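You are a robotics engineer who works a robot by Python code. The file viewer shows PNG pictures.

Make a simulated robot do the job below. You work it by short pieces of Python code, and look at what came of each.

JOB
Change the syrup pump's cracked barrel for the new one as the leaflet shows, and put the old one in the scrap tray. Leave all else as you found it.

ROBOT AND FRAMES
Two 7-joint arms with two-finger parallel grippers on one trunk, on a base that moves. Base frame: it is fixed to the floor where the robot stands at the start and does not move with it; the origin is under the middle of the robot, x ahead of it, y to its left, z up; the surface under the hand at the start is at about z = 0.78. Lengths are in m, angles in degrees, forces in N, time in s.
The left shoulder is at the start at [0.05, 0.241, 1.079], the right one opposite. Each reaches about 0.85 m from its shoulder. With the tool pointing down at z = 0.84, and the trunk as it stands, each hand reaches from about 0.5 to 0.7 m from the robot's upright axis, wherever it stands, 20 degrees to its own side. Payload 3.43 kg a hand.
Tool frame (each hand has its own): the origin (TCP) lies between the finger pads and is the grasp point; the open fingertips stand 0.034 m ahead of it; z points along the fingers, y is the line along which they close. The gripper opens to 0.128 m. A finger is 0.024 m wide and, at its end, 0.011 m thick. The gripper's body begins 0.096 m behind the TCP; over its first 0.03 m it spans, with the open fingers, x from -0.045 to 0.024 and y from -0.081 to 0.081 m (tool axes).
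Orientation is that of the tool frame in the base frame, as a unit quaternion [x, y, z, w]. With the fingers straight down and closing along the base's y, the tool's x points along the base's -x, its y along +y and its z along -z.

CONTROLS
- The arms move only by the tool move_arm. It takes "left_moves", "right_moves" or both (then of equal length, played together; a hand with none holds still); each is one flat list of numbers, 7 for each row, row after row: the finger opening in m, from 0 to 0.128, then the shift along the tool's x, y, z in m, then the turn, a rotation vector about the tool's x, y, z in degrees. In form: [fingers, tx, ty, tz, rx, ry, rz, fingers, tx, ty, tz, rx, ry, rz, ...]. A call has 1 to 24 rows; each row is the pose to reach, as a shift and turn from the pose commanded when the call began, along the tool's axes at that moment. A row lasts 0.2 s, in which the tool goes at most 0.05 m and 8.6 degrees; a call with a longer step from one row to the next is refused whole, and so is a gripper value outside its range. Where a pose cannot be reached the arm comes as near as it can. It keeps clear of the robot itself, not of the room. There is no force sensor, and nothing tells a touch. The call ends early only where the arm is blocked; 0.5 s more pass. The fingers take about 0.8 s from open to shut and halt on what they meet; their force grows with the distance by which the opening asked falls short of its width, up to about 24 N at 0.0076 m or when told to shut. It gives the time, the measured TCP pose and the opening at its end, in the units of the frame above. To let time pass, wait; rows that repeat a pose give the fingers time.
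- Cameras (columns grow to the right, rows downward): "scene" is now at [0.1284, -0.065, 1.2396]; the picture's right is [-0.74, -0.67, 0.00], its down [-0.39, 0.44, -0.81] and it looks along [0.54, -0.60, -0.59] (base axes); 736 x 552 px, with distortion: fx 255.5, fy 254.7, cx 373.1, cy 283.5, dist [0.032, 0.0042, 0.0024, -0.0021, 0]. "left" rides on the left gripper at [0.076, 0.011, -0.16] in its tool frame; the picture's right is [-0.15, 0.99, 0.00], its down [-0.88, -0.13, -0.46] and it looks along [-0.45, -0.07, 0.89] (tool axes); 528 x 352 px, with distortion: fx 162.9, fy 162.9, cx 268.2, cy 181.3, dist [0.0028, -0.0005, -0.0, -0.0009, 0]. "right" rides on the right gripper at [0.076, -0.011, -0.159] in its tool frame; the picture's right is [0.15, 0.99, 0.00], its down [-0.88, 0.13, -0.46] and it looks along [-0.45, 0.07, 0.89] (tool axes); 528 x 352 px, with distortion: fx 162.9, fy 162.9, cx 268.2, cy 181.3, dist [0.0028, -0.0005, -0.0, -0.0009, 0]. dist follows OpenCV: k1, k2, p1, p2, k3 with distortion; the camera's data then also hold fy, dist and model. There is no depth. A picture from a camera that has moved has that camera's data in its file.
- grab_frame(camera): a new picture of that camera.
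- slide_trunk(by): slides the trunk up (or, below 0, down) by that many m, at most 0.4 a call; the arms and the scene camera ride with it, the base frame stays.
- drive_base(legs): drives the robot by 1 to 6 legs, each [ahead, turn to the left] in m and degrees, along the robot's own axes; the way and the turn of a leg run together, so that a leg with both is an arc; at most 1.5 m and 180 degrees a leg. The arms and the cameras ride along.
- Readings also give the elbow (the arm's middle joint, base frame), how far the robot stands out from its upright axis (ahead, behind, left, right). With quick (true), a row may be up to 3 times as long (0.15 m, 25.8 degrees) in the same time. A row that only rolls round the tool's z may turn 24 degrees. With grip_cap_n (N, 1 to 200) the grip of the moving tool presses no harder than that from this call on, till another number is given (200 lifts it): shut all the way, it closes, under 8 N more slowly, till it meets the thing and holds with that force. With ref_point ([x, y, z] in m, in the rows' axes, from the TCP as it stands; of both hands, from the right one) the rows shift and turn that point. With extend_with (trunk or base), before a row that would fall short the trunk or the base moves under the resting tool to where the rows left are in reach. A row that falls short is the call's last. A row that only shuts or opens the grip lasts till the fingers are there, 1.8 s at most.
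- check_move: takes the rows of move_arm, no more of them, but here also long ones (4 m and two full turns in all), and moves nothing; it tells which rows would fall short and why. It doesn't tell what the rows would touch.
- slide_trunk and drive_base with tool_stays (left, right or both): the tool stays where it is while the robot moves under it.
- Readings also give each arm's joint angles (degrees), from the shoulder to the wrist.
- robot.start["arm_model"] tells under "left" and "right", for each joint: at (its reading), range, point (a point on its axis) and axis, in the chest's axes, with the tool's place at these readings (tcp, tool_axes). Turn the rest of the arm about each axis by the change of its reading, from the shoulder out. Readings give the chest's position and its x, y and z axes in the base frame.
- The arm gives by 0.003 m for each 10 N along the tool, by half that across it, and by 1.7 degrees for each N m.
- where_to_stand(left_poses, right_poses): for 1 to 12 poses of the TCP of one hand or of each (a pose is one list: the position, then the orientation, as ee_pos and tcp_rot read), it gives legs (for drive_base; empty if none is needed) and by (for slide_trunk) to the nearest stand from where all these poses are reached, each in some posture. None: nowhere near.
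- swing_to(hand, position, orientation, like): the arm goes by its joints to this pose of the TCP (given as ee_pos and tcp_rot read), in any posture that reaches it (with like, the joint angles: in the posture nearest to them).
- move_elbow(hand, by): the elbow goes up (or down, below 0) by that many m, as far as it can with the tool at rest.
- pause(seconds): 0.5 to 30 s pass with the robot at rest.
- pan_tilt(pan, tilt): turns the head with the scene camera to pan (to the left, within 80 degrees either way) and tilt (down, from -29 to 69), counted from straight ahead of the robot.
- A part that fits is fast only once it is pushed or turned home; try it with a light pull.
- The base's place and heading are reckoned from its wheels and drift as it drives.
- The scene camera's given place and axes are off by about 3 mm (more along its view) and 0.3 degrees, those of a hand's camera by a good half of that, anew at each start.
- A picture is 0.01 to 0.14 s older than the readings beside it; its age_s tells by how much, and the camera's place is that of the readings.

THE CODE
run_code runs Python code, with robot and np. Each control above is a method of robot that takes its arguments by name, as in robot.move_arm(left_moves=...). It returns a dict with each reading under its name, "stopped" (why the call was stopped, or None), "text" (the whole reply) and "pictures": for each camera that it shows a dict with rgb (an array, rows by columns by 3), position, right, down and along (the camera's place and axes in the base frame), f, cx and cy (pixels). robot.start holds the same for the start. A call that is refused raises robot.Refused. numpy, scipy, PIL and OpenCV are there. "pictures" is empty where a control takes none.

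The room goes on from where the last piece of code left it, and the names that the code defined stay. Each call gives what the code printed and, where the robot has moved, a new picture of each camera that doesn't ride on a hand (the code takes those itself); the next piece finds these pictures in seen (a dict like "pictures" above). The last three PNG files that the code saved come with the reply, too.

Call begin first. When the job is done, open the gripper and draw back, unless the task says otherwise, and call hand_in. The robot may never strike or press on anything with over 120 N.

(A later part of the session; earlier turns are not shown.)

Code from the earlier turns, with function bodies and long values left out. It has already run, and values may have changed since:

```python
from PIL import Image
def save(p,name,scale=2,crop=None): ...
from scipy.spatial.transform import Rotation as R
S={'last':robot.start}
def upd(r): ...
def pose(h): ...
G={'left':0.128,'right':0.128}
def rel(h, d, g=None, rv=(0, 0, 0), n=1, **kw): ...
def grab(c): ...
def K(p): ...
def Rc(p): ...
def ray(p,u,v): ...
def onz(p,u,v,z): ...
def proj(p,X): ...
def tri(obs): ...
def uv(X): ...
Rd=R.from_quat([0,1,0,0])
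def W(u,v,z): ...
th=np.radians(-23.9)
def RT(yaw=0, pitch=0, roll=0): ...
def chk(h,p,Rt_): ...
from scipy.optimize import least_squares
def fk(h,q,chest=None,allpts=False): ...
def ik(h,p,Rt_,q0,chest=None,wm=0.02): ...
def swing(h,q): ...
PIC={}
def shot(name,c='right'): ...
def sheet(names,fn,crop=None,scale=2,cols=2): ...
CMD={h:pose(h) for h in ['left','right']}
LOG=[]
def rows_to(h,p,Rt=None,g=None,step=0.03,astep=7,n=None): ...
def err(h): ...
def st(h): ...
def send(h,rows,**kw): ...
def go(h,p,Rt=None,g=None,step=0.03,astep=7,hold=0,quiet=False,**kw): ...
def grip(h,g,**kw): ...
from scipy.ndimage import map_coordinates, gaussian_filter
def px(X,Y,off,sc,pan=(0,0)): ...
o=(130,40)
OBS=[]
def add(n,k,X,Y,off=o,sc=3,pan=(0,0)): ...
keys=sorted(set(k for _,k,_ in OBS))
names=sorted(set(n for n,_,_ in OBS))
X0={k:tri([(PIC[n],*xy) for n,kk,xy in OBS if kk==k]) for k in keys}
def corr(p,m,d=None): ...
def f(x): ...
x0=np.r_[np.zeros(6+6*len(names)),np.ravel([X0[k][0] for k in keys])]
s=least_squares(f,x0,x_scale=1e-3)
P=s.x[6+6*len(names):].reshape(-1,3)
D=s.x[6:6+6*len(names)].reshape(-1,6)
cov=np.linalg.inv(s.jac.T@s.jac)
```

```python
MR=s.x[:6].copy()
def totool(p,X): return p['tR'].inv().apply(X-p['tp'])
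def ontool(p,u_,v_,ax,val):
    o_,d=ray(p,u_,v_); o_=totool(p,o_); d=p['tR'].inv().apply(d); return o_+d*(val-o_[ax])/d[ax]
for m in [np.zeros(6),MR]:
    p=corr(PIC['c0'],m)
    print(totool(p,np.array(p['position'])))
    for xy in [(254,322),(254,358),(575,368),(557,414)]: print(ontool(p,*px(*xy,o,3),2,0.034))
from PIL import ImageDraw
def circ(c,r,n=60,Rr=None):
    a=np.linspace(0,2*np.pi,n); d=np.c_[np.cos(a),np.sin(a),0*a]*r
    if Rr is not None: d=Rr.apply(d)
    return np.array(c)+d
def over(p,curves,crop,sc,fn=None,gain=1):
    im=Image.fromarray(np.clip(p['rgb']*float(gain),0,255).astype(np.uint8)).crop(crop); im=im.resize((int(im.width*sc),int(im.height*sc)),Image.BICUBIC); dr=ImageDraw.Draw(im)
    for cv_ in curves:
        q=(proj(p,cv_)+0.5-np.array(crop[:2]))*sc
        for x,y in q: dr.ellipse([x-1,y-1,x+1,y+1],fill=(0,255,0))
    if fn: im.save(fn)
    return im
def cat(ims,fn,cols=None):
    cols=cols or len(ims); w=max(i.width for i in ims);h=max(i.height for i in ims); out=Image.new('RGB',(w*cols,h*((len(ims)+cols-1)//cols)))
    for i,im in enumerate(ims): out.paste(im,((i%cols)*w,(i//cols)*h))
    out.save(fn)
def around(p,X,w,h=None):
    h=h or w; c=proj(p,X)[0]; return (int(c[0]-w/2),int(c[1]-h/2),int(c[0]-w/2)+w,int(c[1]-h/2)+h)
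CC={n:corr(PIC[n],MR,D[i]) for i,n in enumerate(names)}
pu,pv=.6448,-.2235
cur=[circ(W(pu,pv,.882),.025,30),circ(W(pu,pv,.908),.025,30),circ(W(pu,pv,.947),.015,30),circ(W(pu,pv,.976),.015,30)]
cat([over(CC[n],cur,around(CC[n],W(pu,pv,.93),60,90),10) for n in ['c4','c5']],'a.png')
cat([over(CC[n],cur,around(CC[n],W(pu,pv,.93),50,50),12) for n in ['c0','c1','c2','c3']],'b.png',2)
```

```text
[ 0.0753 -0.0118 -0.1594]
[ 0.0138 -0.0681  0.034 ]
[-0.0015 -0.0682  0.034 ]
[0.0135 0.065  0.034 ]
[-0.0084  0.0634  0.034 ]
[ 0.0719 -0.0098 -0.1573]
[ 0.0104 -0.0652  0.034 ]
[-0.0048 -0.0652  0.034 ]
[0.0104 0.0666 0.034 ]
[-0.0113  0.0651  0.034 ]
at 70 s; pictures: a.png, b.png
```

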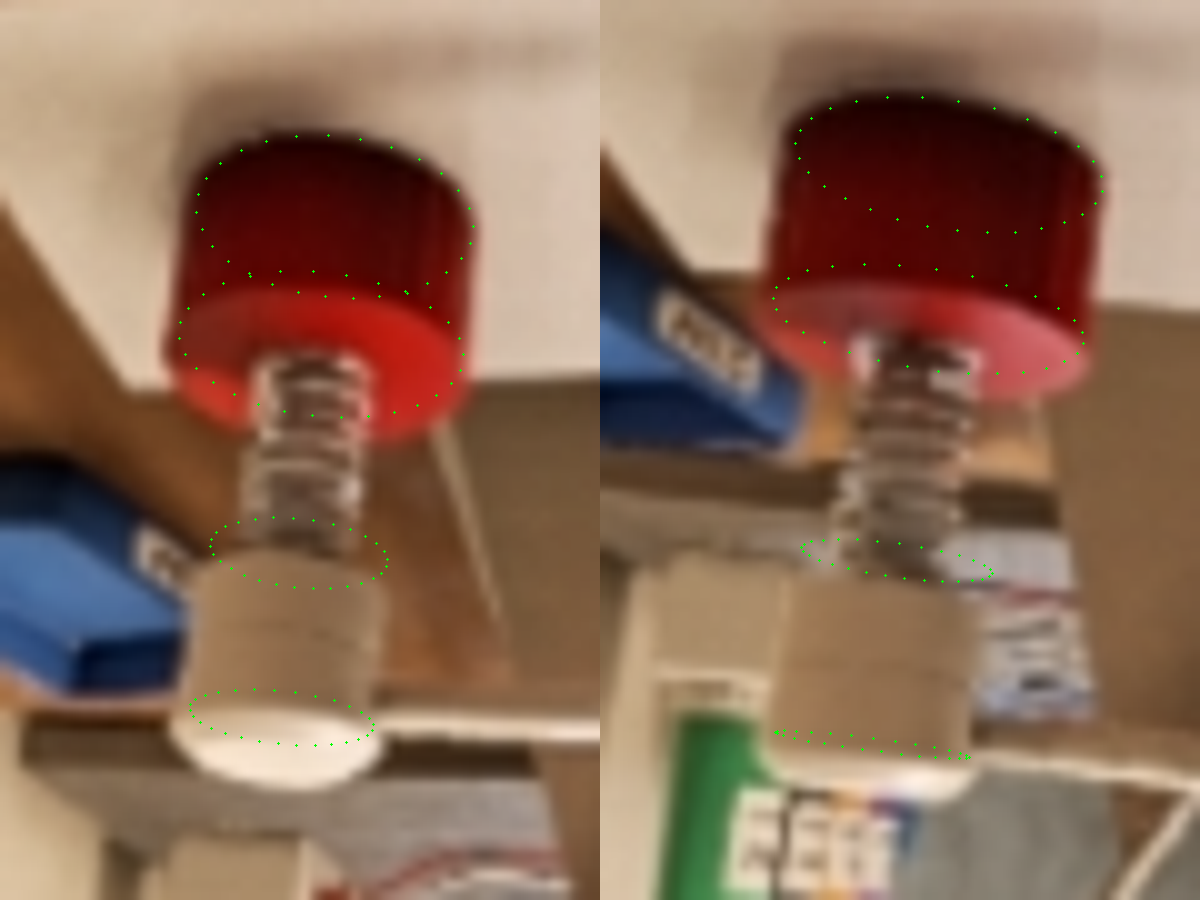

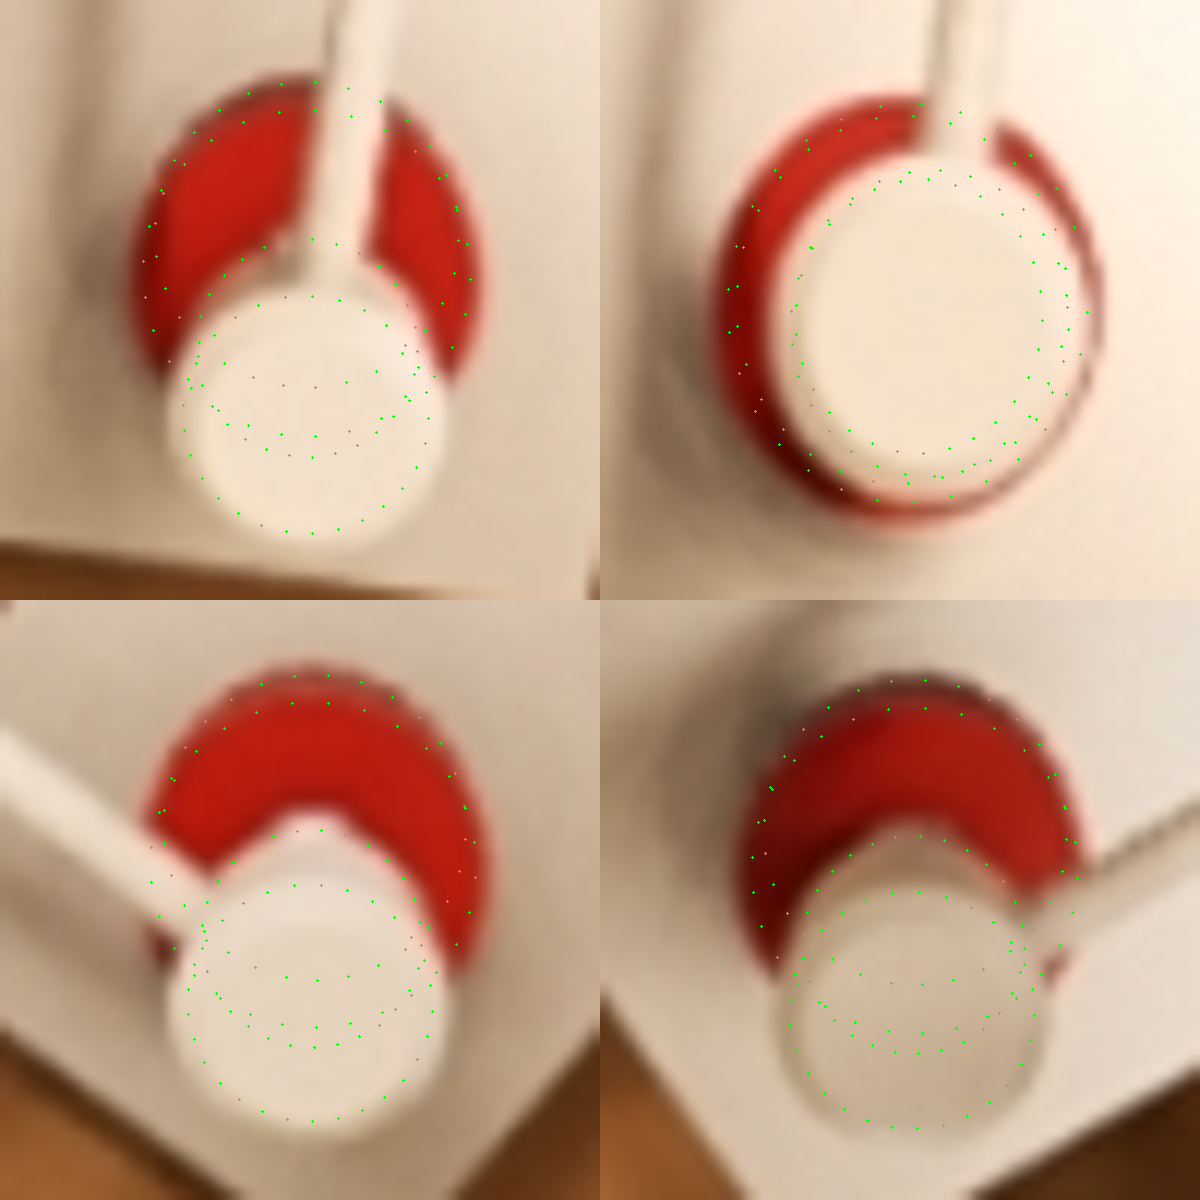

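```python
def rebase(h,n=12):
    Ls=[l for l in LOG if l[0]==h][-n:]
    Rm=R.from_rotvec(np.mean([(l[2][1]*l[1][1].inv()).as_rotvec() for l in Ls],0))
    t=np.mean([l[2][0]-Rm.apply(l[1][0]) for l in Ls],0)
    old=CMD[h][0]
    CMD[h]=(Rm.apply(CMD[h][0])+t,Rm*CMD[h][1])
    for i,l in enumerate(LOG):
        if l[0]==h: LOG[i]=(h,(Rm.apply(l[1][0])+t,Rm*l[1][1]),l[2])
    print('rebase',uv(CMD[h][0]-old)*1000,uv(Rm.as_rotvec(degrees=True)))
rebase('right')
def cshot(name,c='right'):
    p=shot(name,c); CC[name]=corr(p,MR) if c=='right' else p; return CC[name]
pu,pv=.645,-.2236
go('right',W(.80,-.42,1.05),RT(0))
go('right',W(pu,pv,1.05),RT(0),g=0.06)
go('right',W(pu,pv,1.02),RT(0),hold=1)
p=cshot('h0')
cur=[circ(W(pu,pv,.912),.0265,30),circ(W(pu,pv,.980),.0165,30)]
over(p,cur,around(p,W(pu,pv,.97),120,100),8,'a.png')
```

```text
rebase [ 0.3204 -0.6597  1.0303] [-0.2419  0.1858  0.1074]
r t72 [ 0.799  -0.4197  1.0502] yrp [-0.   0.1 -0.1] err [-1.   0.3  0.2] [ 0.09  0.14 -0.  ] g 0.1279 J [ 117   23 -103   64  114 -100   41] elb [ 0.56 -0.6   1.23] chz 1.0969 
r t75 [ 0.6438 -0.2238  1.0505] yrp [-0.  -0.2 -0.1] err [-1.2 -0.2  0.5] [-0.25  0.06 -0.  ] g 0.0605 J [124   6 -97  84 124 -92  77] elb [ 0.56 -0.51  1.27] chz 1.0981 
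r t76 [ 0.6453 -0.2238  1.018 ] yrp [-0.  -0.2 -0.2] err [ 0.3 -0.2 -2. ] [-0.16  0.2  -0.  ] g 0.0605 J [121   7 -98  87 121 -88  78] elb [ 0.57 -0.51  1.26] chz 1.0981
at 76 s; pictures: scene, a.png
```

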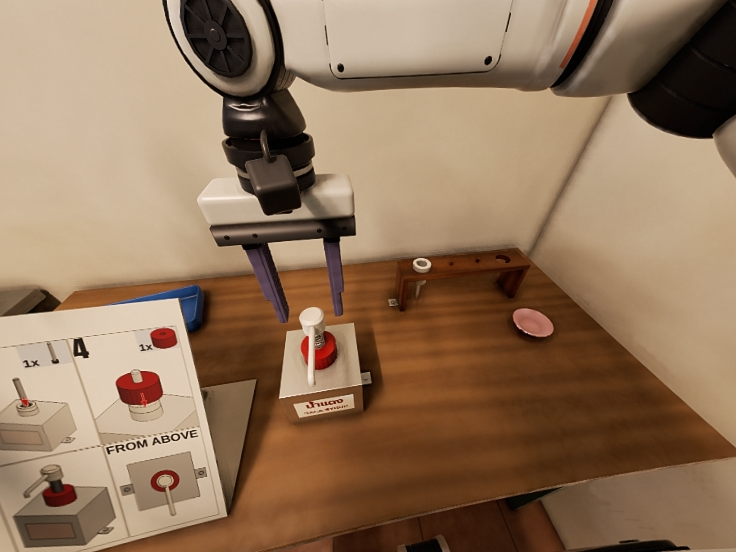

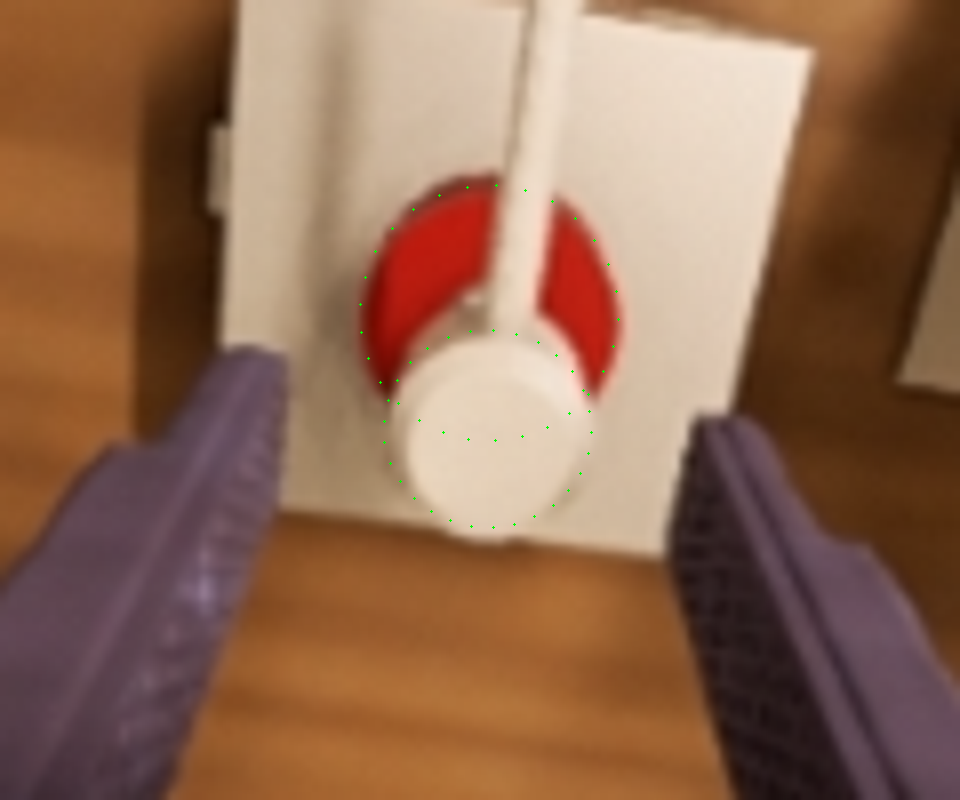

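```python
go('right',W(pu,pv,0.990),RT(0),step=0.015,hold=1)
grip('right',0.0)
cshot('h1');shot('h1s','scene')
for z in [0.994,0.998,1.005]:
    go('right',W(pu,pv,z),RT(0),step=0.002)
cshot('h2');shot('h2s','scene')
cat([over(PIC[n],[],(270,250,370,400),6) for n in ['h1s','h2s']],'a.png')
cat([over(PIC[n],[],(210,100,330,230),6) for n in ['h1','h2']],'b.png')
```

```text
r t76 [ 0.6437 -0.2244  0.9893] yrp [-0.  -0.2 -0.2] err [-1.3 -0.8 -0.7] [-0.16  0.2  -0.  ] g 0.0605 J [ 120    7 -101   90  120  -84   80] elb [ 0.57 -0.51  1.24] chz 1.0983 
r t78 [ 0.6437 -0.2244  0.9892] yrp [-0.  -0.2 -0.2] err [-1.3 -0.8 -0.8] [-0.16  0.2  -0.  ] g 0.032 J [ 120    7 -101   90  120  -84   80] elb [ 0.57 -0.51  1.24] chz 1.0983 
r t78 [ 0.6442 -0.2237  0.9927] yrp [-0.  -0.2 -0.2] err [-0.8 -0.1 -1.3] [-0.16  0.2  -0.  ] g 0.032 J [ 120    7 -100   90  120  -85   79] elb [ 0.57 -0.51  1.25] chz 1.0983 
r t79 [ 0.6441 -0.2232  0.9977] yrp [-0.  -0.2 -0.2] err [-0.9  0.4 -0.3] [-0.16  0.2  -0.  ] g 0.032 J [ 120    7 -100   89  120  -85   79] elb [ 0.57 -0.51  1.25] chz 1.0983 
r t80 [ 0.644  -0.2231  1.005 ] yrp [-0.  -0.2 -0.2] err [-1.   0.5  0. ] [-0.16  0.2  -0.  ] g 0.032 J [ 120    7 -100   88  121  -86   79] elb [ 0.57 -0.52  1.25] chz 1.0983
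at 80 s; pictures: scene, a.png, b.png
```

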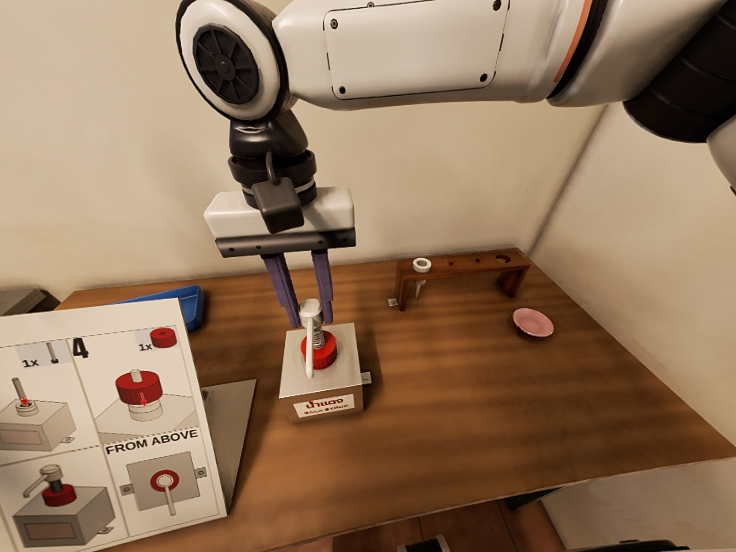

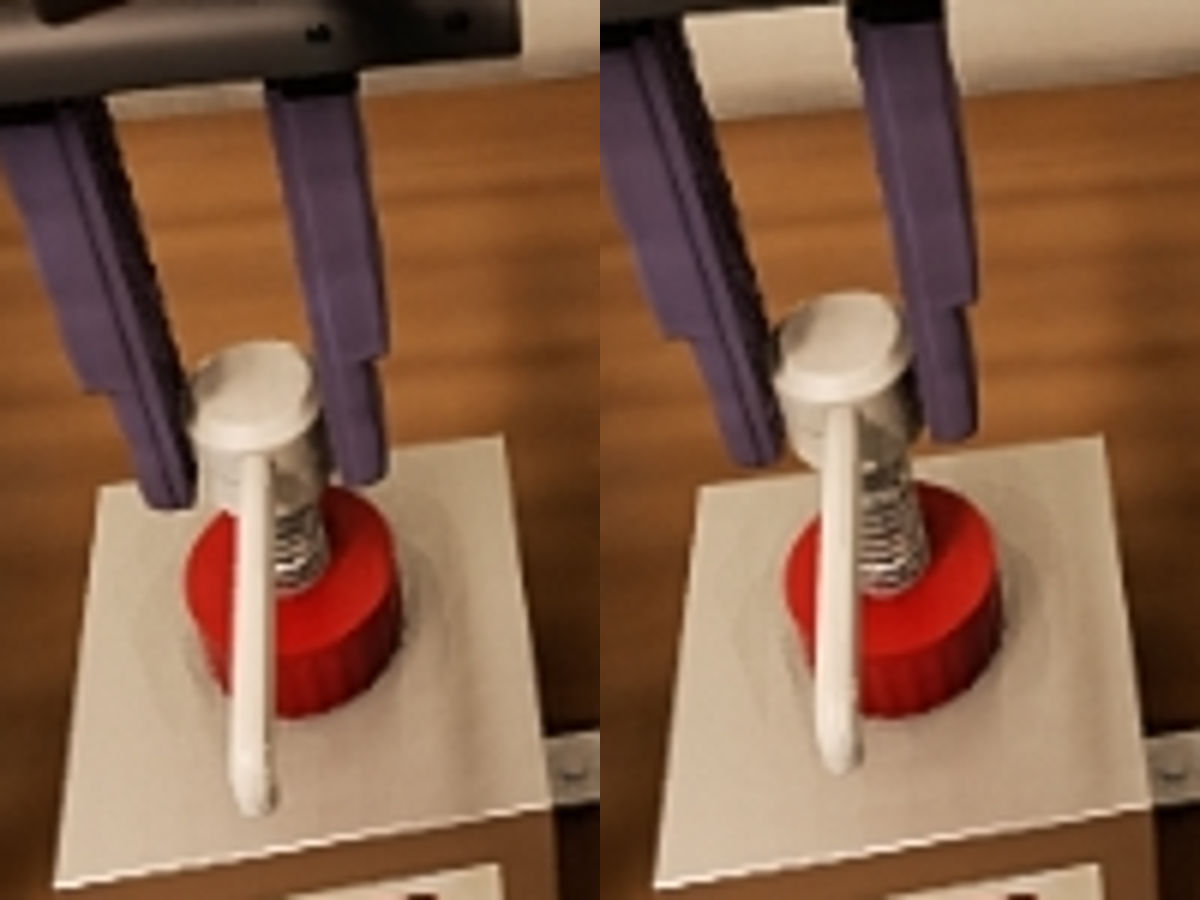

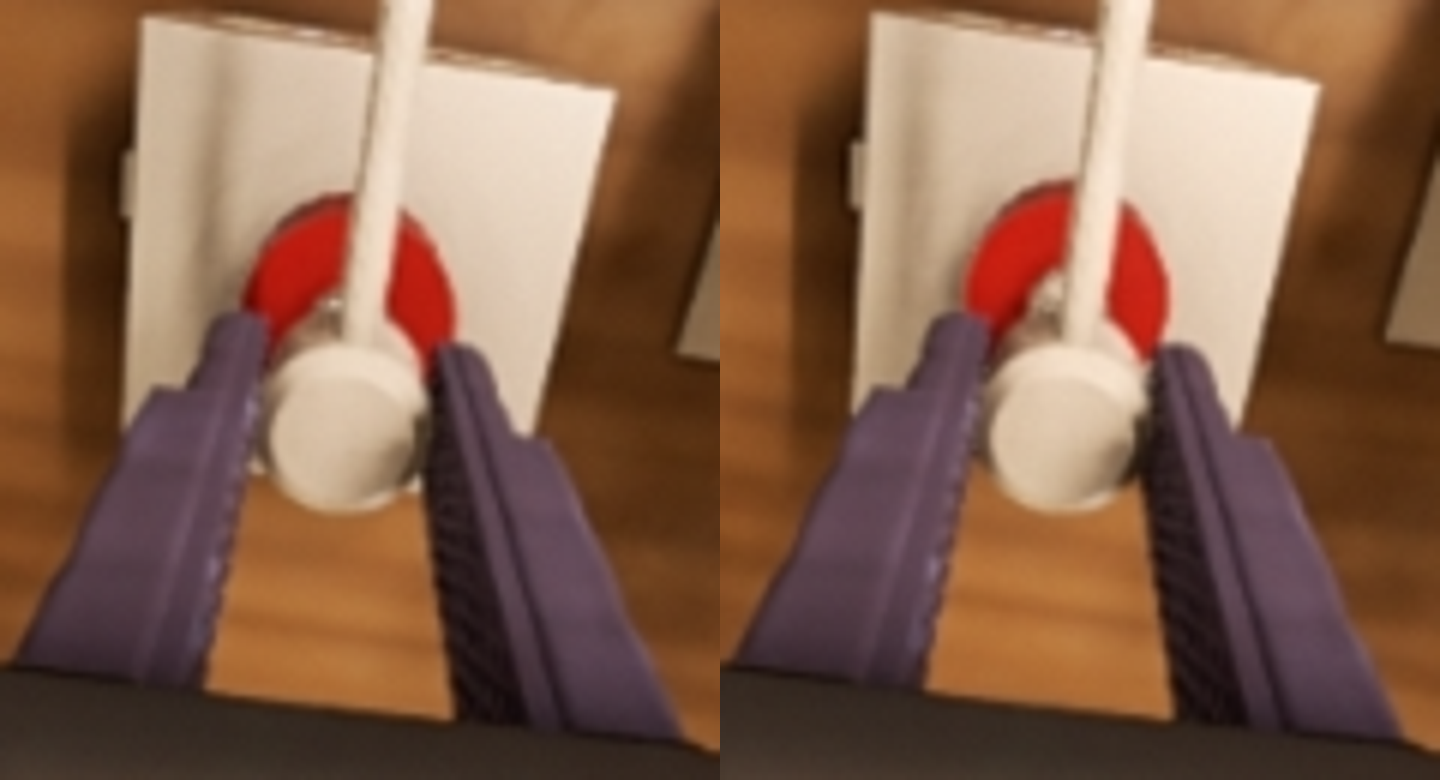

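```python
go('right',W(pu,pv,1.035),RT(0),step=0.006)
cshot('h3');shot('h3s','scene')
cat([over(PIC['h3s'],[],(270,250,370,400),6),over(PIC['h3'],[],(210,100,330,230),6)],'a.png')
```

```text
r t82 [ 0.6435 -0.2226  1.0374] yrp [-0.   0.1 -0.1] err [-1.5  1.   2.4] [ 0.09  0.14 -0.  ] g 0.032 J [122   7 -97  86 122 -90  78] elb [ 0.57 -0.51  1.26] chz 1.0984
at 82 s; pictures: scene, a.png
```

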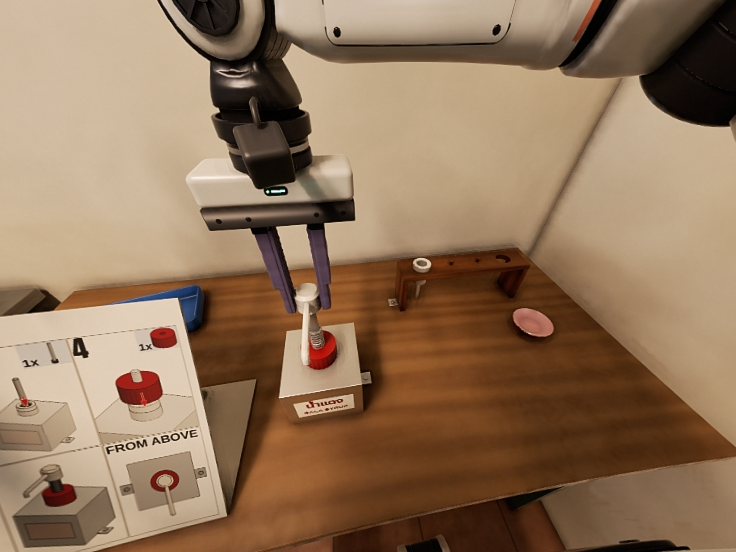

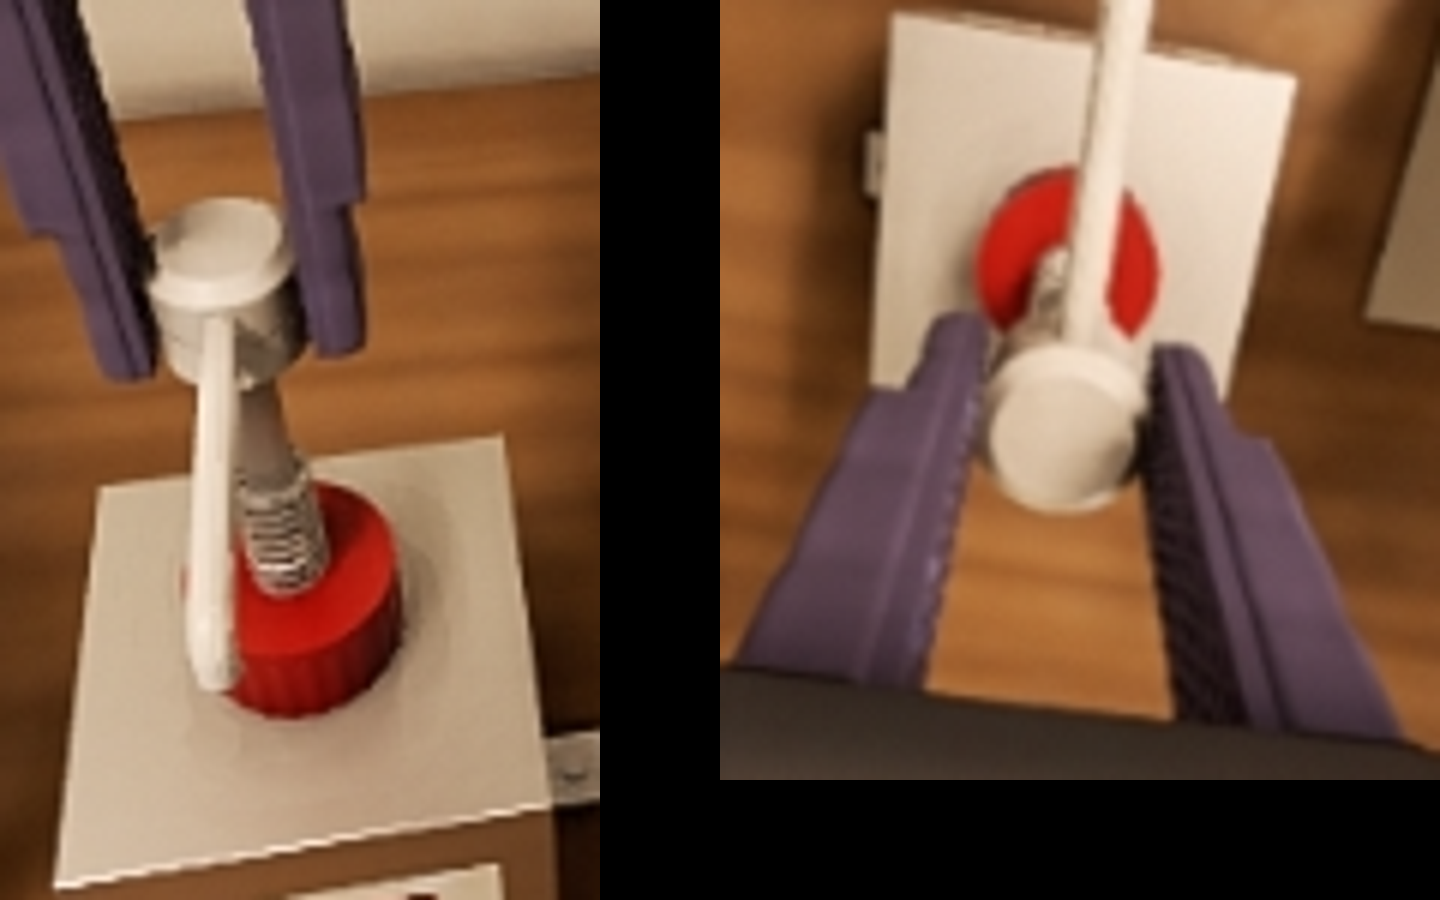

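```python
ims=[]
for z in [1.039,1.043,1.047]:
    go('right',W(pu,pv,z),RT(0),step=0.002)
    p=shot('tmp','scene'); ims.append(over(p,[],(280,260,360,380),6))
cat(ims,'a.png')
```

```text
r t82 [ 0.645  -0.2232  1.0396] yrp [-0.1 -0.  -0.1] err [0.  0.4 0.6] [-0.02  0.11 -0.11] g 0.032 J [123   7 -97  85 123 -90  78] elb [ 0.56 -0.51  1.26] chz 1.0983 
r t83 [ 0.6451 -0.2236  1.0428] yrp [-0.  -0.  -0.1] err [ 0.1 -0.  -0.2] [-0.02  0.11 -0.  ] g 0.032 J [123   6 -97  85 123 -91  77] elb [ 0.56 -0.51  1.26] chz 1.0983 
r t84 [ 0.6449 -0.2234  1.0485] yrp [-0.  -0.  -0.1] err [-0.1  0.2  1.5] [-0.02  0.11 -0.  ] g 0.032 J [124   6 -97  84 124 -91  76] elb [ 0.56 -0.51  1.27] chz 1.0978
at 84 s; pictures: scene, a.png
```

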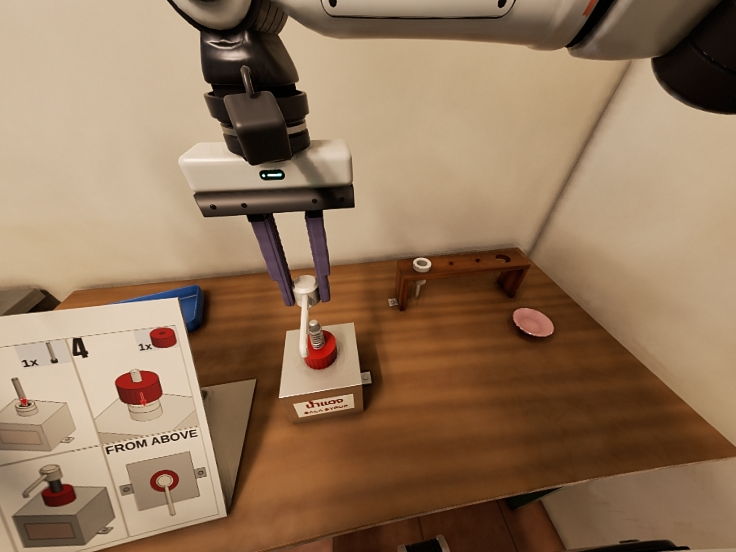

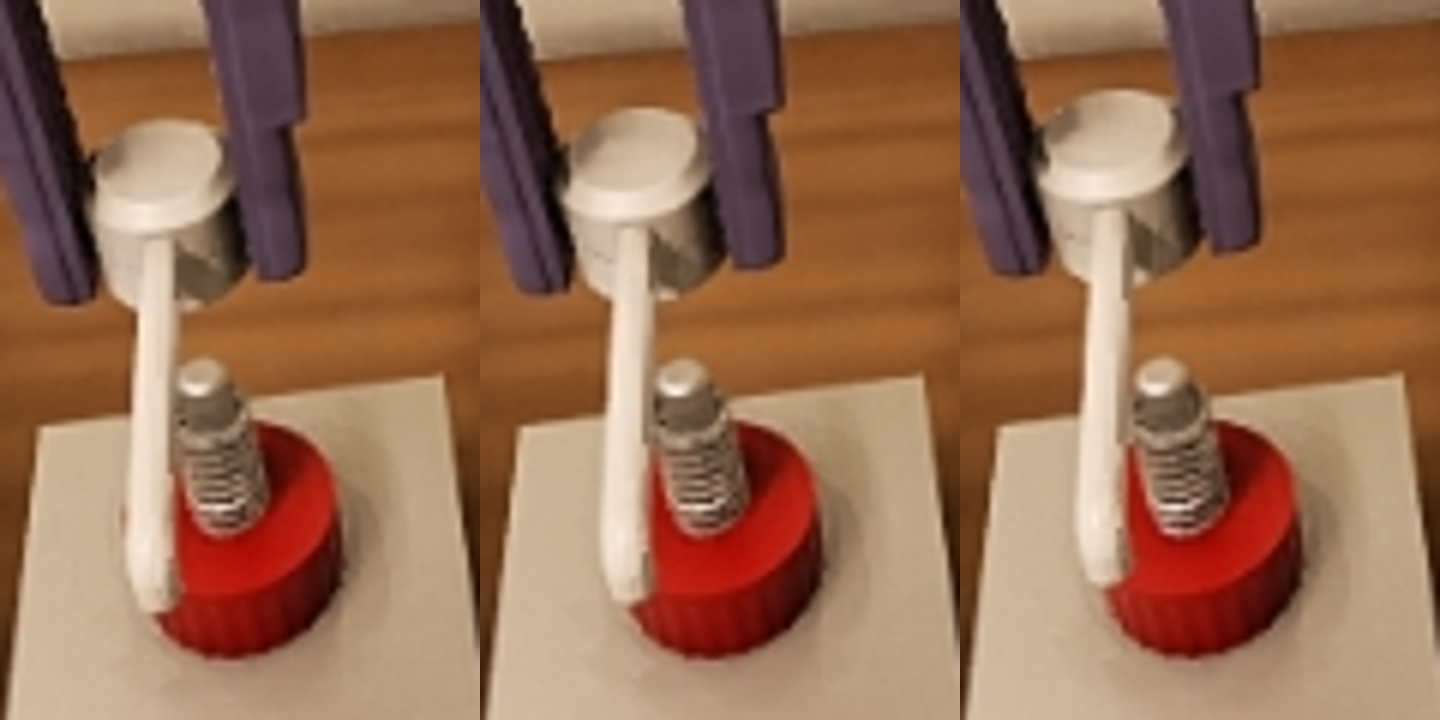

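```python
def tcirc(p,c,r,n=30): return p['tp']+p['tR'].apply(circ(c,r,n))
p=cshot('h4')
im1=over(p,[tcirc(p,[0,0,0.007],.0135),tcirc(p,[0,0,0.010],.0165),tcirc(p,[0,0,0.037],.0165)],(235,135,300,200),12)
cur=[circ(W(.8366,-.5226,z),.005,16) for z in (.887,.897)]+[circ(W(.8364,-.5877,z),.005,16) for z in (.887,.897)]+[circ(W(.8364,-.6525,.887),.0165,30),circ(W(.8357,-.4521,.898),.02,30),circ(W(.8357,-.4521,.898),.012,30)]
im1.save('a.png')
cat([over(CC[n],cur,around(CC[n],W(.836,-.555,.89),190,60),8,gain=1.3) for n in ['r0','r1','r2']],'b.png',1)
```

```text
at 84 s; pictures: a.png, b.png
```

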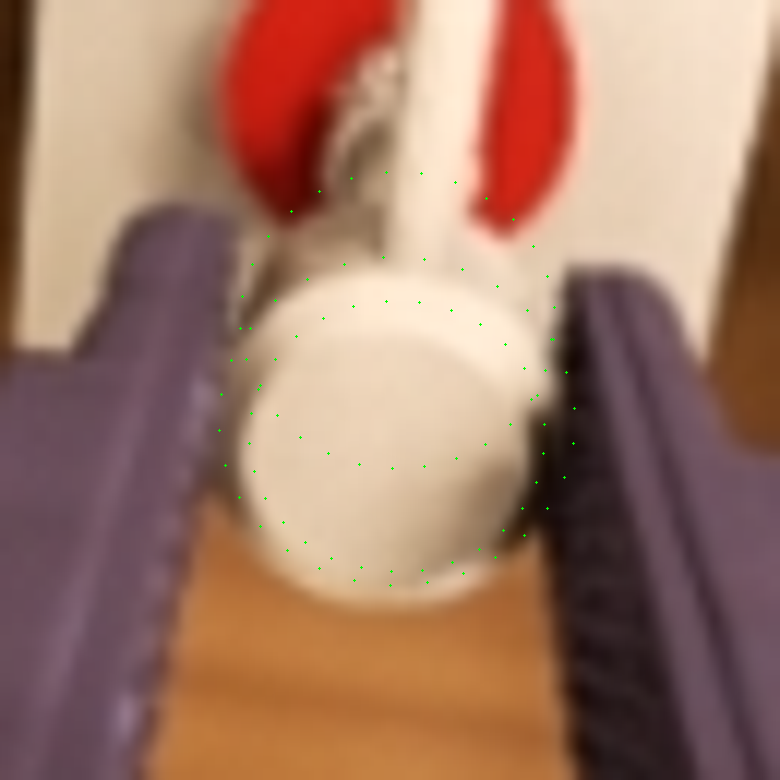

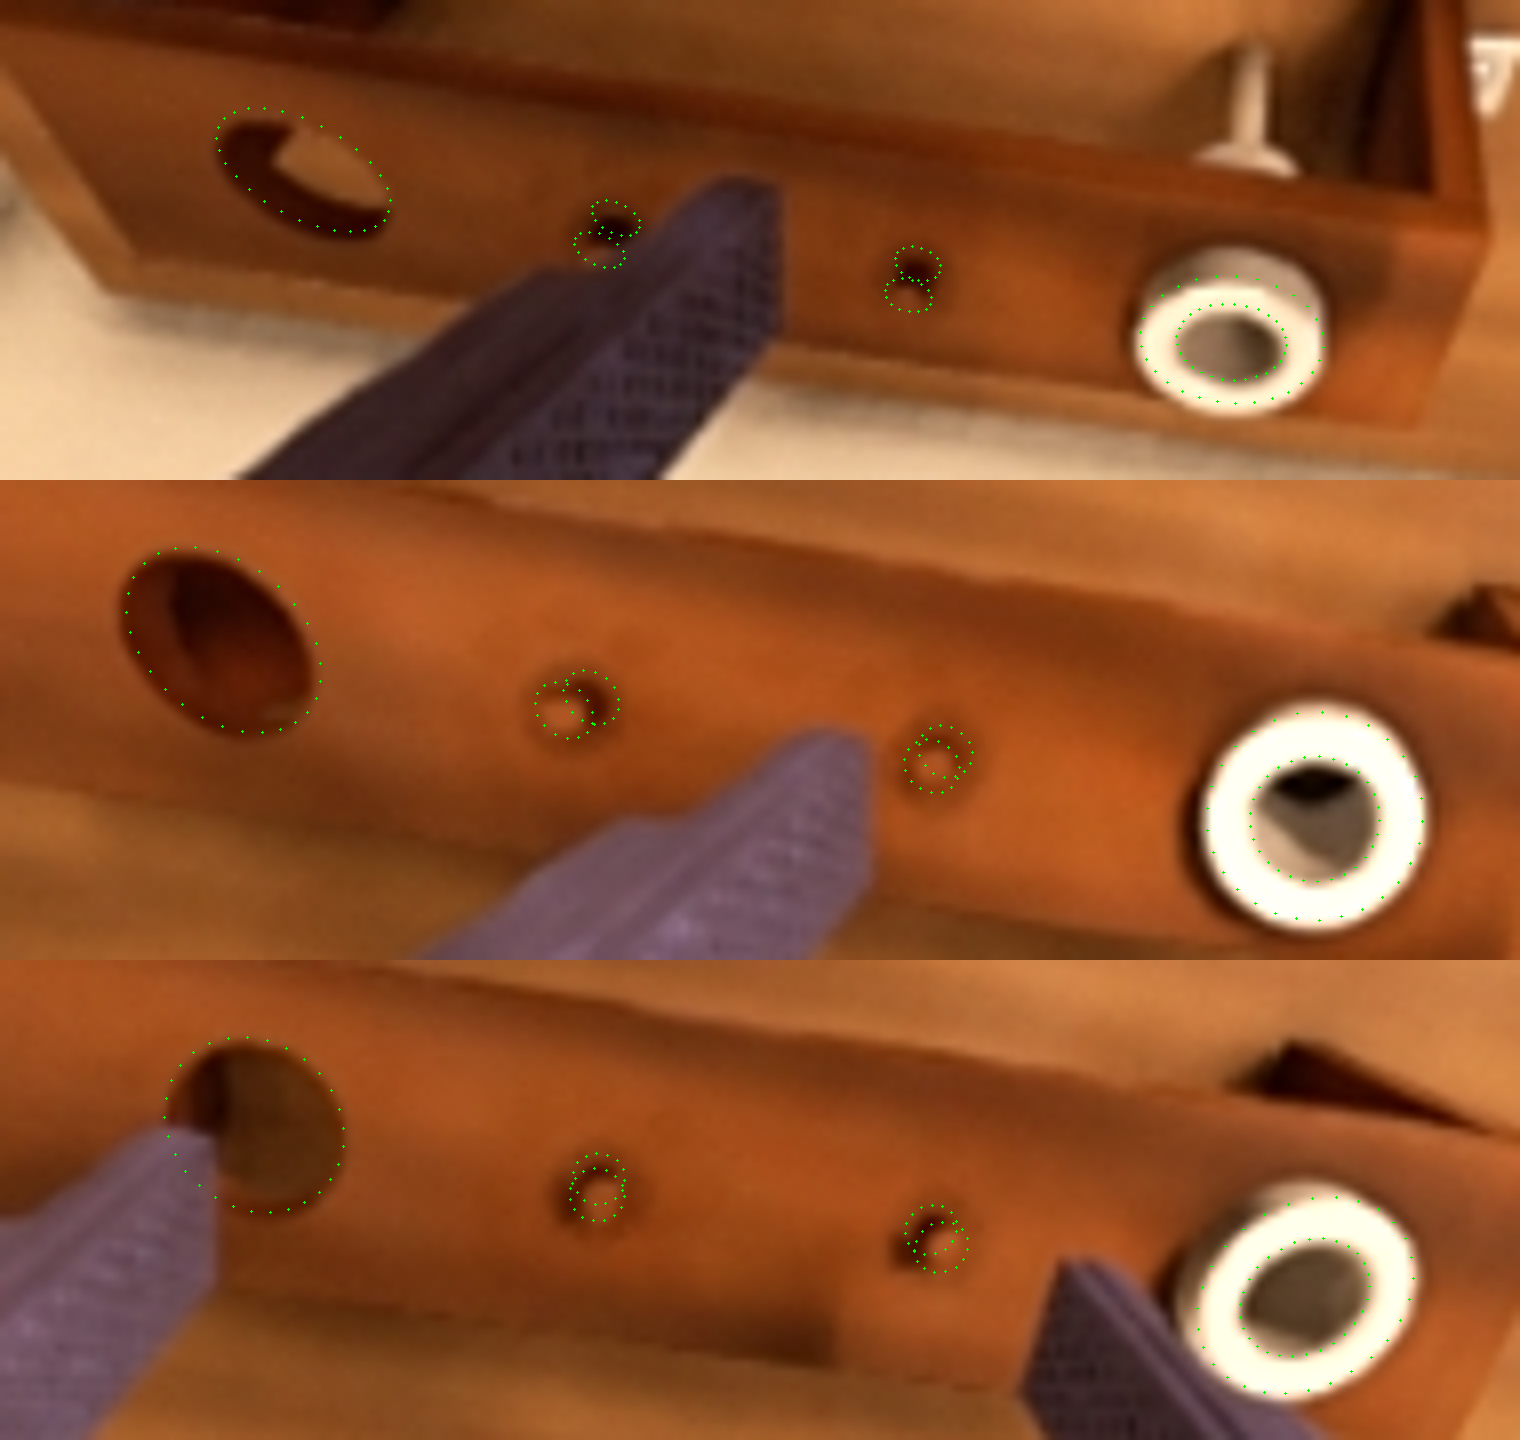

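```python
def edges(p,cv_,rg=2.5,sign=0,w=(0.3,0.5,0.2),minG=4):
    img=(p['rgb'].astype(float)@np.array(w)); img=gaussian_filter(img,0.6)
    q=proj(p,cv_); t=np.gradient(q,axis=0); t/=np.linalg.norm(t,axis=1)[:,None]+1e-9; n=np.c_[t[:,1],-t[:,0]]
    ss=np.arange(-rg-0.5,rg+0.51,0.1)
    pts_=q[:,None,:]+ss[None,:,None]*n[:,None,:]
    pr=map_coordinates(img,[pts_[...,1],pts_[...,0]],order=3,mode='nearest')
    g=(pr[:,10:]-pr[:,:-10]); sm=ss[5:-5]
    g=np.abs(g) if sign==0 else g*sign
    i=g.argmax(1); gm=g.max(1); ok=(gm>minG)&(i>0)&(i<len(sm)-1)&(q[:,0]>3)&(q[:,1]>3)&(q[:,0]<img.shape[1]-3)&(q[:,1]<img.shape[0]-3)
    return q+sm[i][:,None]*n,n,ok
def line(a,b,n=20,m=0.08): return np.array(a)+np.linspace(m,1-m,n)[:,None]*(np.array(b)-np.array(a))
def boxcurves(g):
    cu,cv_,z,w,ya=g; Rz=R.from_euler('z',th+ya)
    C=[W(cu,cv_,z)+Rz.apply([a*w/2,b*w/2,0]) for a,b in [(-1,-1),(-1,1),(1,1),(1,-1)]]
    return [line(C[i],C[(i+1)%4]) for i in range(4)]
def rackcurves(g):
    nu,nv,nz,ro,ri,hu,hv,hz,hr=g
    return [circ(W(nu,nv,nz),ro,40),circ(W(nu,nv,nz),ri,30),circ(W(hu,hv,hz),hr,30)]
gb=np.array([.6448,-.2235,.8795,.12,0.0]); gr=np.array([.8357,-.4521,.8995,.021,.0115,.8364,-.6525,.8895,.016])
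nb_=['c0','c1','c2','c3','c4','c5','h0','h1','h2','h3','h4']; nr_=['r0','r1','r2','r3']; nn=nb_+nr_
x=np.r_[MR,gb,gr,np.zeros(6*len(nn))]
for i,n in enumerate(nn):
    if n in names: x[20+6*i:26+6*i]=D[names.index(n)]
def unpack(x): return x[:6],x[6:11],x[11:20],x[20:].reshape(-1,6)
for it in range(3):
    m,gb,gr,DD=unpack(x); E={}
    for i,n in enumerate(nn):
        cs=boxcurves(gb) if n in nb_ else rackcurves(gr)
        E[n]=[edges(corr(PIC[n],m,DD[i]),c,rg=2.0 if it==0 else 1.2,minG=8) for c in cs]
    def f(x):
        m,gb,gr,DD=unpack(x); r=[]; bc=boxcurves(gb); rc=rackcurves(gr)
        for i,n in enumerate(nn):
            p=corr(PIC[n],m,DD[i]); cs=bc if n in nb_ else rc
            for c,(q,nrm,ok) in zip(cs,E[n]):
                d=((proj(p,c)-q)*nrm).sum(1)[ok]; d=np.sign(d)*np.sqrt(2*0.09*np.log1p(d*d/0.09)/2); r.append(d/0.5)
        return np.r_[np.concatenate(r),m[:3]/0.002,m[3:]/np.radians(0.2),(DD[:,:3]/0.0006).ravel(),(DD[:,3:]/np.radians(0.12)).ravel()]
    s=least_squares(f,x,x_scale=1e-3,max_nfev=12); x=s.x
m,gb,gr,DD=unpack(x)
print(m[:3]*1000,np.degrees(m[3:]),gb,gr,np.sqrt(np.mean(s.fun**2))*0.5)
for i,n in enumerate(nn): print(n,np.round(uv(DD[i,:3])*1000,2),np.round(uv(np.degrees(DD[i,3:])),2),'true tcp',uv(PIC[n]['tp']+DD[i,:3]))
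```

```text
[1.06   2.8263 2.9974] [-0.0072  0.1976  0.0454] [ 0.6454 -0.2229  0.8793  0.121   0.0037] [ 0.8358 -0.4519  0.9     0.0203  0.0118  0.8362 -0.6513  0.8898  0.0162] 0.1683785404157498
c0 [-0.04  0.33  0.12] [0.04 0.01 0.01] true tcp [ 0.6433 -0.2234  1.0492]
c1 [0.27 0.19 0.45] [ 0.03 -0.01 -0.02] true tcp [ 0.7101 -0.2236  1.0521]
c2 [ 0.69 -0.01  0.09] [ 0.   -0.08 -0.02] true tcp [ 0.6469 -0.2217  1.0505]
c3 [0.46 0.7  0.2 ] [ 0.08 -0.06  0.  ] true tcp [ 0.6449 -0.222   1.0495]
c4 [-0.17  0.22 -0.35] [-0.02  0.02 -0.01] true tcp [ 0.6201 -0.3101  0.9915]
c5 [-0.06  0.21 -0.13] [-0.03  0.01  0.02] true tcp [ 0.6209 -0.3009  0.961 ]
h0 [-1.13 -0.04 -0.05] [-0.    0.12 -0.  ] true tcp [ 0.6442 -0.2238  1.018 ]
h1 [-0.84 -0.22  0.02] [-0.02  0.07 -0.01] true tcp [ 0.6429 -0.2246  0.9892]
h2 [ 0.43 -0.28 -0.06] [-0.03 -0.03 -0.  ] true tcp [ 0.6444 -0.2234  1.0049]
h3 [ 0.54 -0.82 -0.29] [-0.1  -0.05  0.02] true tcp [ 0.644  -0.2234  1.0371]
h4 [-0.15 -0.28 -0.01] [-0.04  0.02  0.02] true tcp [ 0.6448 -0.2237  1.0485]
r0 [-0.09 -0.28  0.46] [-0.12 -0.03  0.02] true tcp [ 0.7605 -0.462   0.9827]
r1 [-0.26  0.43 -0.74] [ 0.1   0.02 -0.01] true tcp [ 0.8321 -0.4557  0.9695]
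r2 [ 0.15 -0.03  0.43] [ 0.04 -0.01 -0.03] true tcp [ 0.8346 -0.5801  0.9716]
r3 [ 0.2  -0.12 -0.14] [ 0.02 -0.   -0.01] true tcp [ 0.8335 -0.4563  0.9703]
at 84 s; pictures: none, as the robot has not moved
```

```python
MR=m.copy(); GB=gb.copy(); GR=gr.copy()
for i,n in enumerate(nn):
    CC[n]=corr(PIC[n],MR,DD[i]); CC[n]['tp']=PIC[n]['tp']+DD[i,:3]; CC[n]['tR']=R.from_rotvec(DD[i,3:])*PIC[n]['tR']
pu,pv=GB[0],GB[1]
def refine(n,cs,verbose=True):
    d=np.zeros(6)
    for it in range(3):
        E=[edges(corr(PIC[n],MR,d),c,rg=2.0 if it==0 else 1.2,minG=8) for c in cs]
        def f(d):
            p=corr(PIC[n],MR,d); r=[]
            for c,(q,nrm,ok) in zip(cs,E):
                e=((proj(p,c)-q)*nrm).sum(1)[ok]; r.append(np.sign(e)*np.sqrt(0.09*np.log1p(e*e/0.09))/0.5)
            return np.r_[np.concatenate(r),d[:3]/0.0007,d[3:]/np.radians(0.1)]
        s=least_squares(f,d,x_scale=1e-3); d=s.x
    p=corr(PIC[n],MR,d); p['tp']=PIC[n]['tp']+d[:3]; p['tR']=R.from_rotvec(d[3:])*PIC[n]['tR']; CC[n]=p
    if verbose: print(n,'true tcp',uv(p['tp']),'corr',np.round(uv(d[:3])*1000,1),'n',len(s.fun)-6,'rms %.2f'%(0.5*np.sqrt(np.mean(s.fun**2))))
    return p
def look(n,kind):
    shot(n); return refine(n,{'box':boxcurves(GB),'rack':rackcurves(GR),'hole':rackcurves(GR)[2:]}[kind] if isinstance(kind,str) else kind)
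p=CC['h4']; print(ontool(p,*px(385,460,(235,135),12),2,0.006))
over(p,[tcirc(p,[-0.002,0,0.006],.0135),tcirc(p,[-0.002,0,0.009],.0165),tcirc(p,[-0.002,0,0.036],.0165)],(235,135,300,200),12,'a.png')
go('right',W(pu+0.02,pv-0.05,1.06),RT(0))
go('right',W(.8345,-.5875,0.99),RT(0))
go('right',W(.8345,-.5875,0.945),RT(0),step=0.015,hold=1)
p=look('p0','rack')
cur=[circ(W(.8364,-.5225,z),.0045,16) for z in (.89,.90)]+[circ(W(.8364,-.587,z),.0045,16) for z in (.89,.90)]+rackcurves(GR)
over(p,cur,(170,110,420,220),6,'b.png')
```

```text
[-0.0017 -0.001   0.006 ]
r t85 [ 0.6673 -0.2719  1.0608] yrp [-0.  -0.  -0.2] err [1.9 1.  0.8] [-0.05  0.22 -0.  ] g 0.032 J [124  14 -97  86 123 -94  72] elb [ 0.56 -0.55  1.27] chz 1.0978 
r t88 [ 0.8342 -0.5872  0.9893] yrp [-0.  -0.  -0.1] err [-0.3  0.3 -0.7] [-0.02  0.11 -0.  ] g 0.032 J [ 111   37 -107   57  106  -96   19] elb [ 0.55 -0.67  1.19] chz 1.0982 
r t89 [ 0.836  -0.5864  0.9447] yrp [-0.  -0.  -0.1] err [ 1.5  1.1 -0.3] [-0.02  0.11 -0.  ] g 0.032 J [ 108   38 -108   60  106  -91   21] elb [ 0.55 -0.67  1.17] chz 1.0987 
p0 true tcp [ 0.8366 -0.5855  0.9436] corr [ 0.5  0.9 -1.1] n 90 rms 0.23
at 89 s; pictures: scene, a.png, b.png
```

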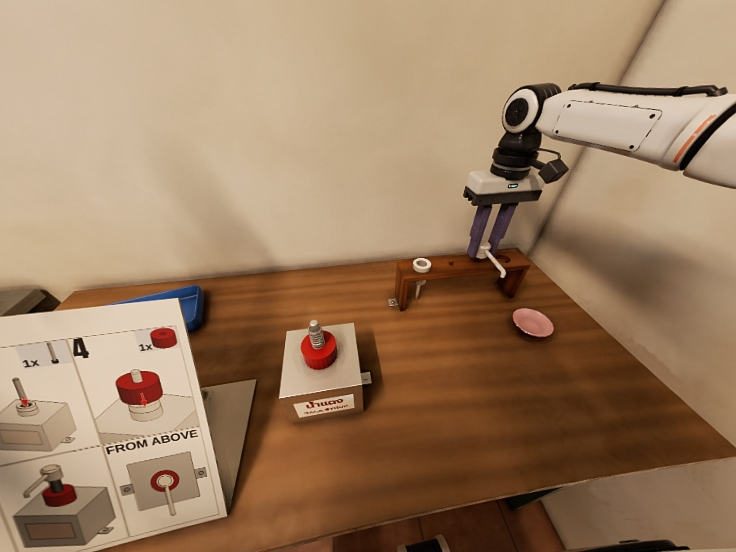

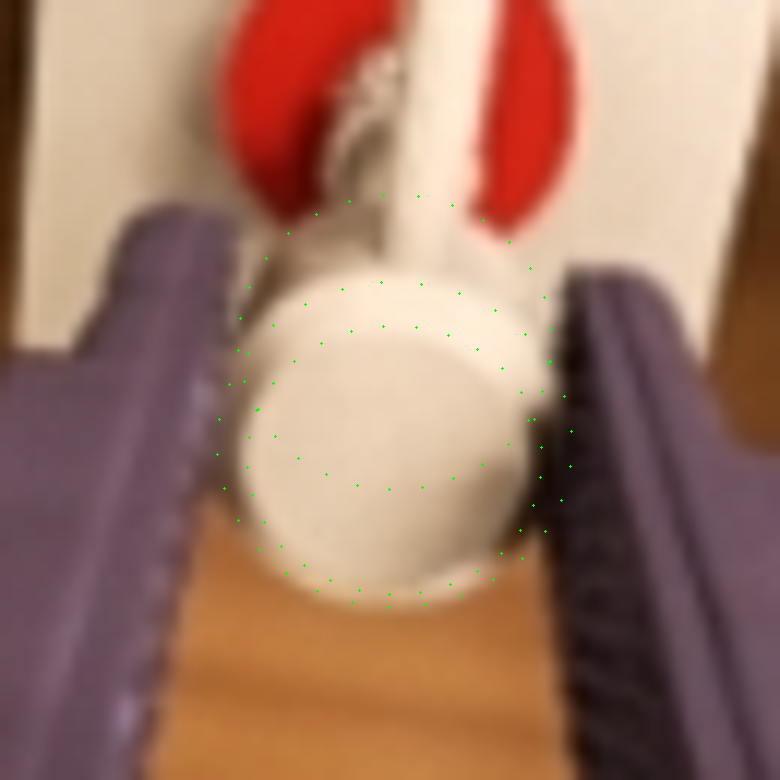

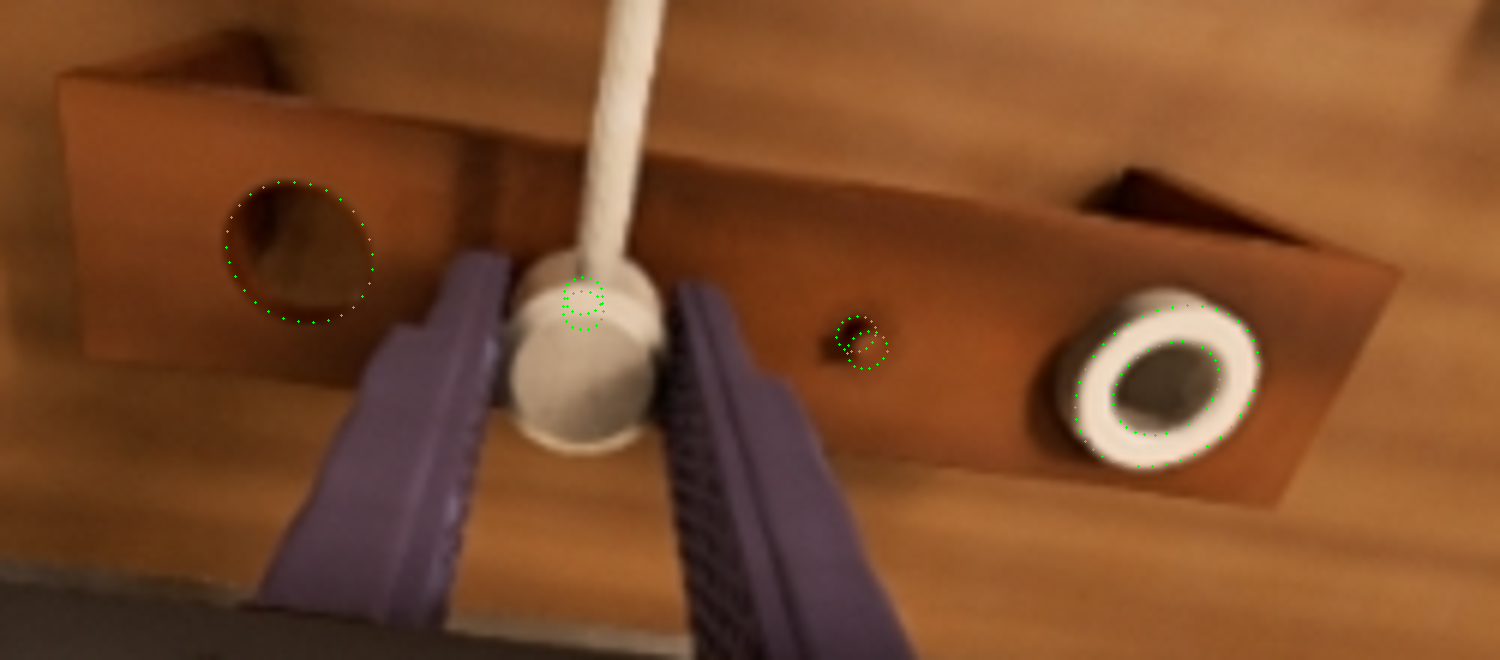

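```python
def nudge(du=0,dv=0,dz=0,h='right',step=0.003,**kw):
    return go(h,CMD[h][0]+W(du,dv,dz)/1000,CMD[h][1],step=step,**kw)
nudge(-2,-0.5,-4,hold=1); look('p1','rack')
nudge(0,0,-6,hold=1); look('p2','rack')
nudge(0,0,-5,hold=1); look('p3','rack')
cat([over(CC[n],[],(225,130,310,205),8) for n in ['p0','p3']],'a.png')
```

```text
r t90 [ 0.8333 -0.5878  0.9405] yrp [-0.  -0.  -0.1] err [ 0.8  0.2 -0.5] [-0.02  0.11 -0.  ] g 0.032 J [ 108   39 -109   61  106  -91   21] elb [ 0.55 -0.68  1.17] chz 1.0987 
p1 true tcp [ 0.8327 -0.5871  0.9388] corr [-0.6  0.7 -1.7] n 88 rms 0.24
r t90 [ 0.8313 -0.5889  0.9339] yrp [-0.  -0.  -0.1] err [-1.2 -0.9 -1.1] [-0.02  0.11 -0.  ] g 0.032 J [ 107   39 -109   62  105  -90   21] elb [ 0.54 -0.68  1.16] chz 1.0987 
p2 true tcp [ 0.8311 -0.5893  0.9324] corr [-0.2 -0.4 -1.5] n 90 rms 0.23
r t91 [ 0.8323 -0.5868  0.9326] yrp [-0.1 -0.1  0.1] err [-0.2  1.2  2.6] [-0.09 -0.14 -0.11] g 0.032 J [ 107   40 -108   62  105  -89   22] elb [ 0.55 -0.68  1.17] chz 1.0988 
p3 true tcp [ 0.8317 -0.5868  0.9317] corr [-0.6 -0.  -0.9] n 91 rms 0.20
at 91 s; pictures: scene, a.png
```

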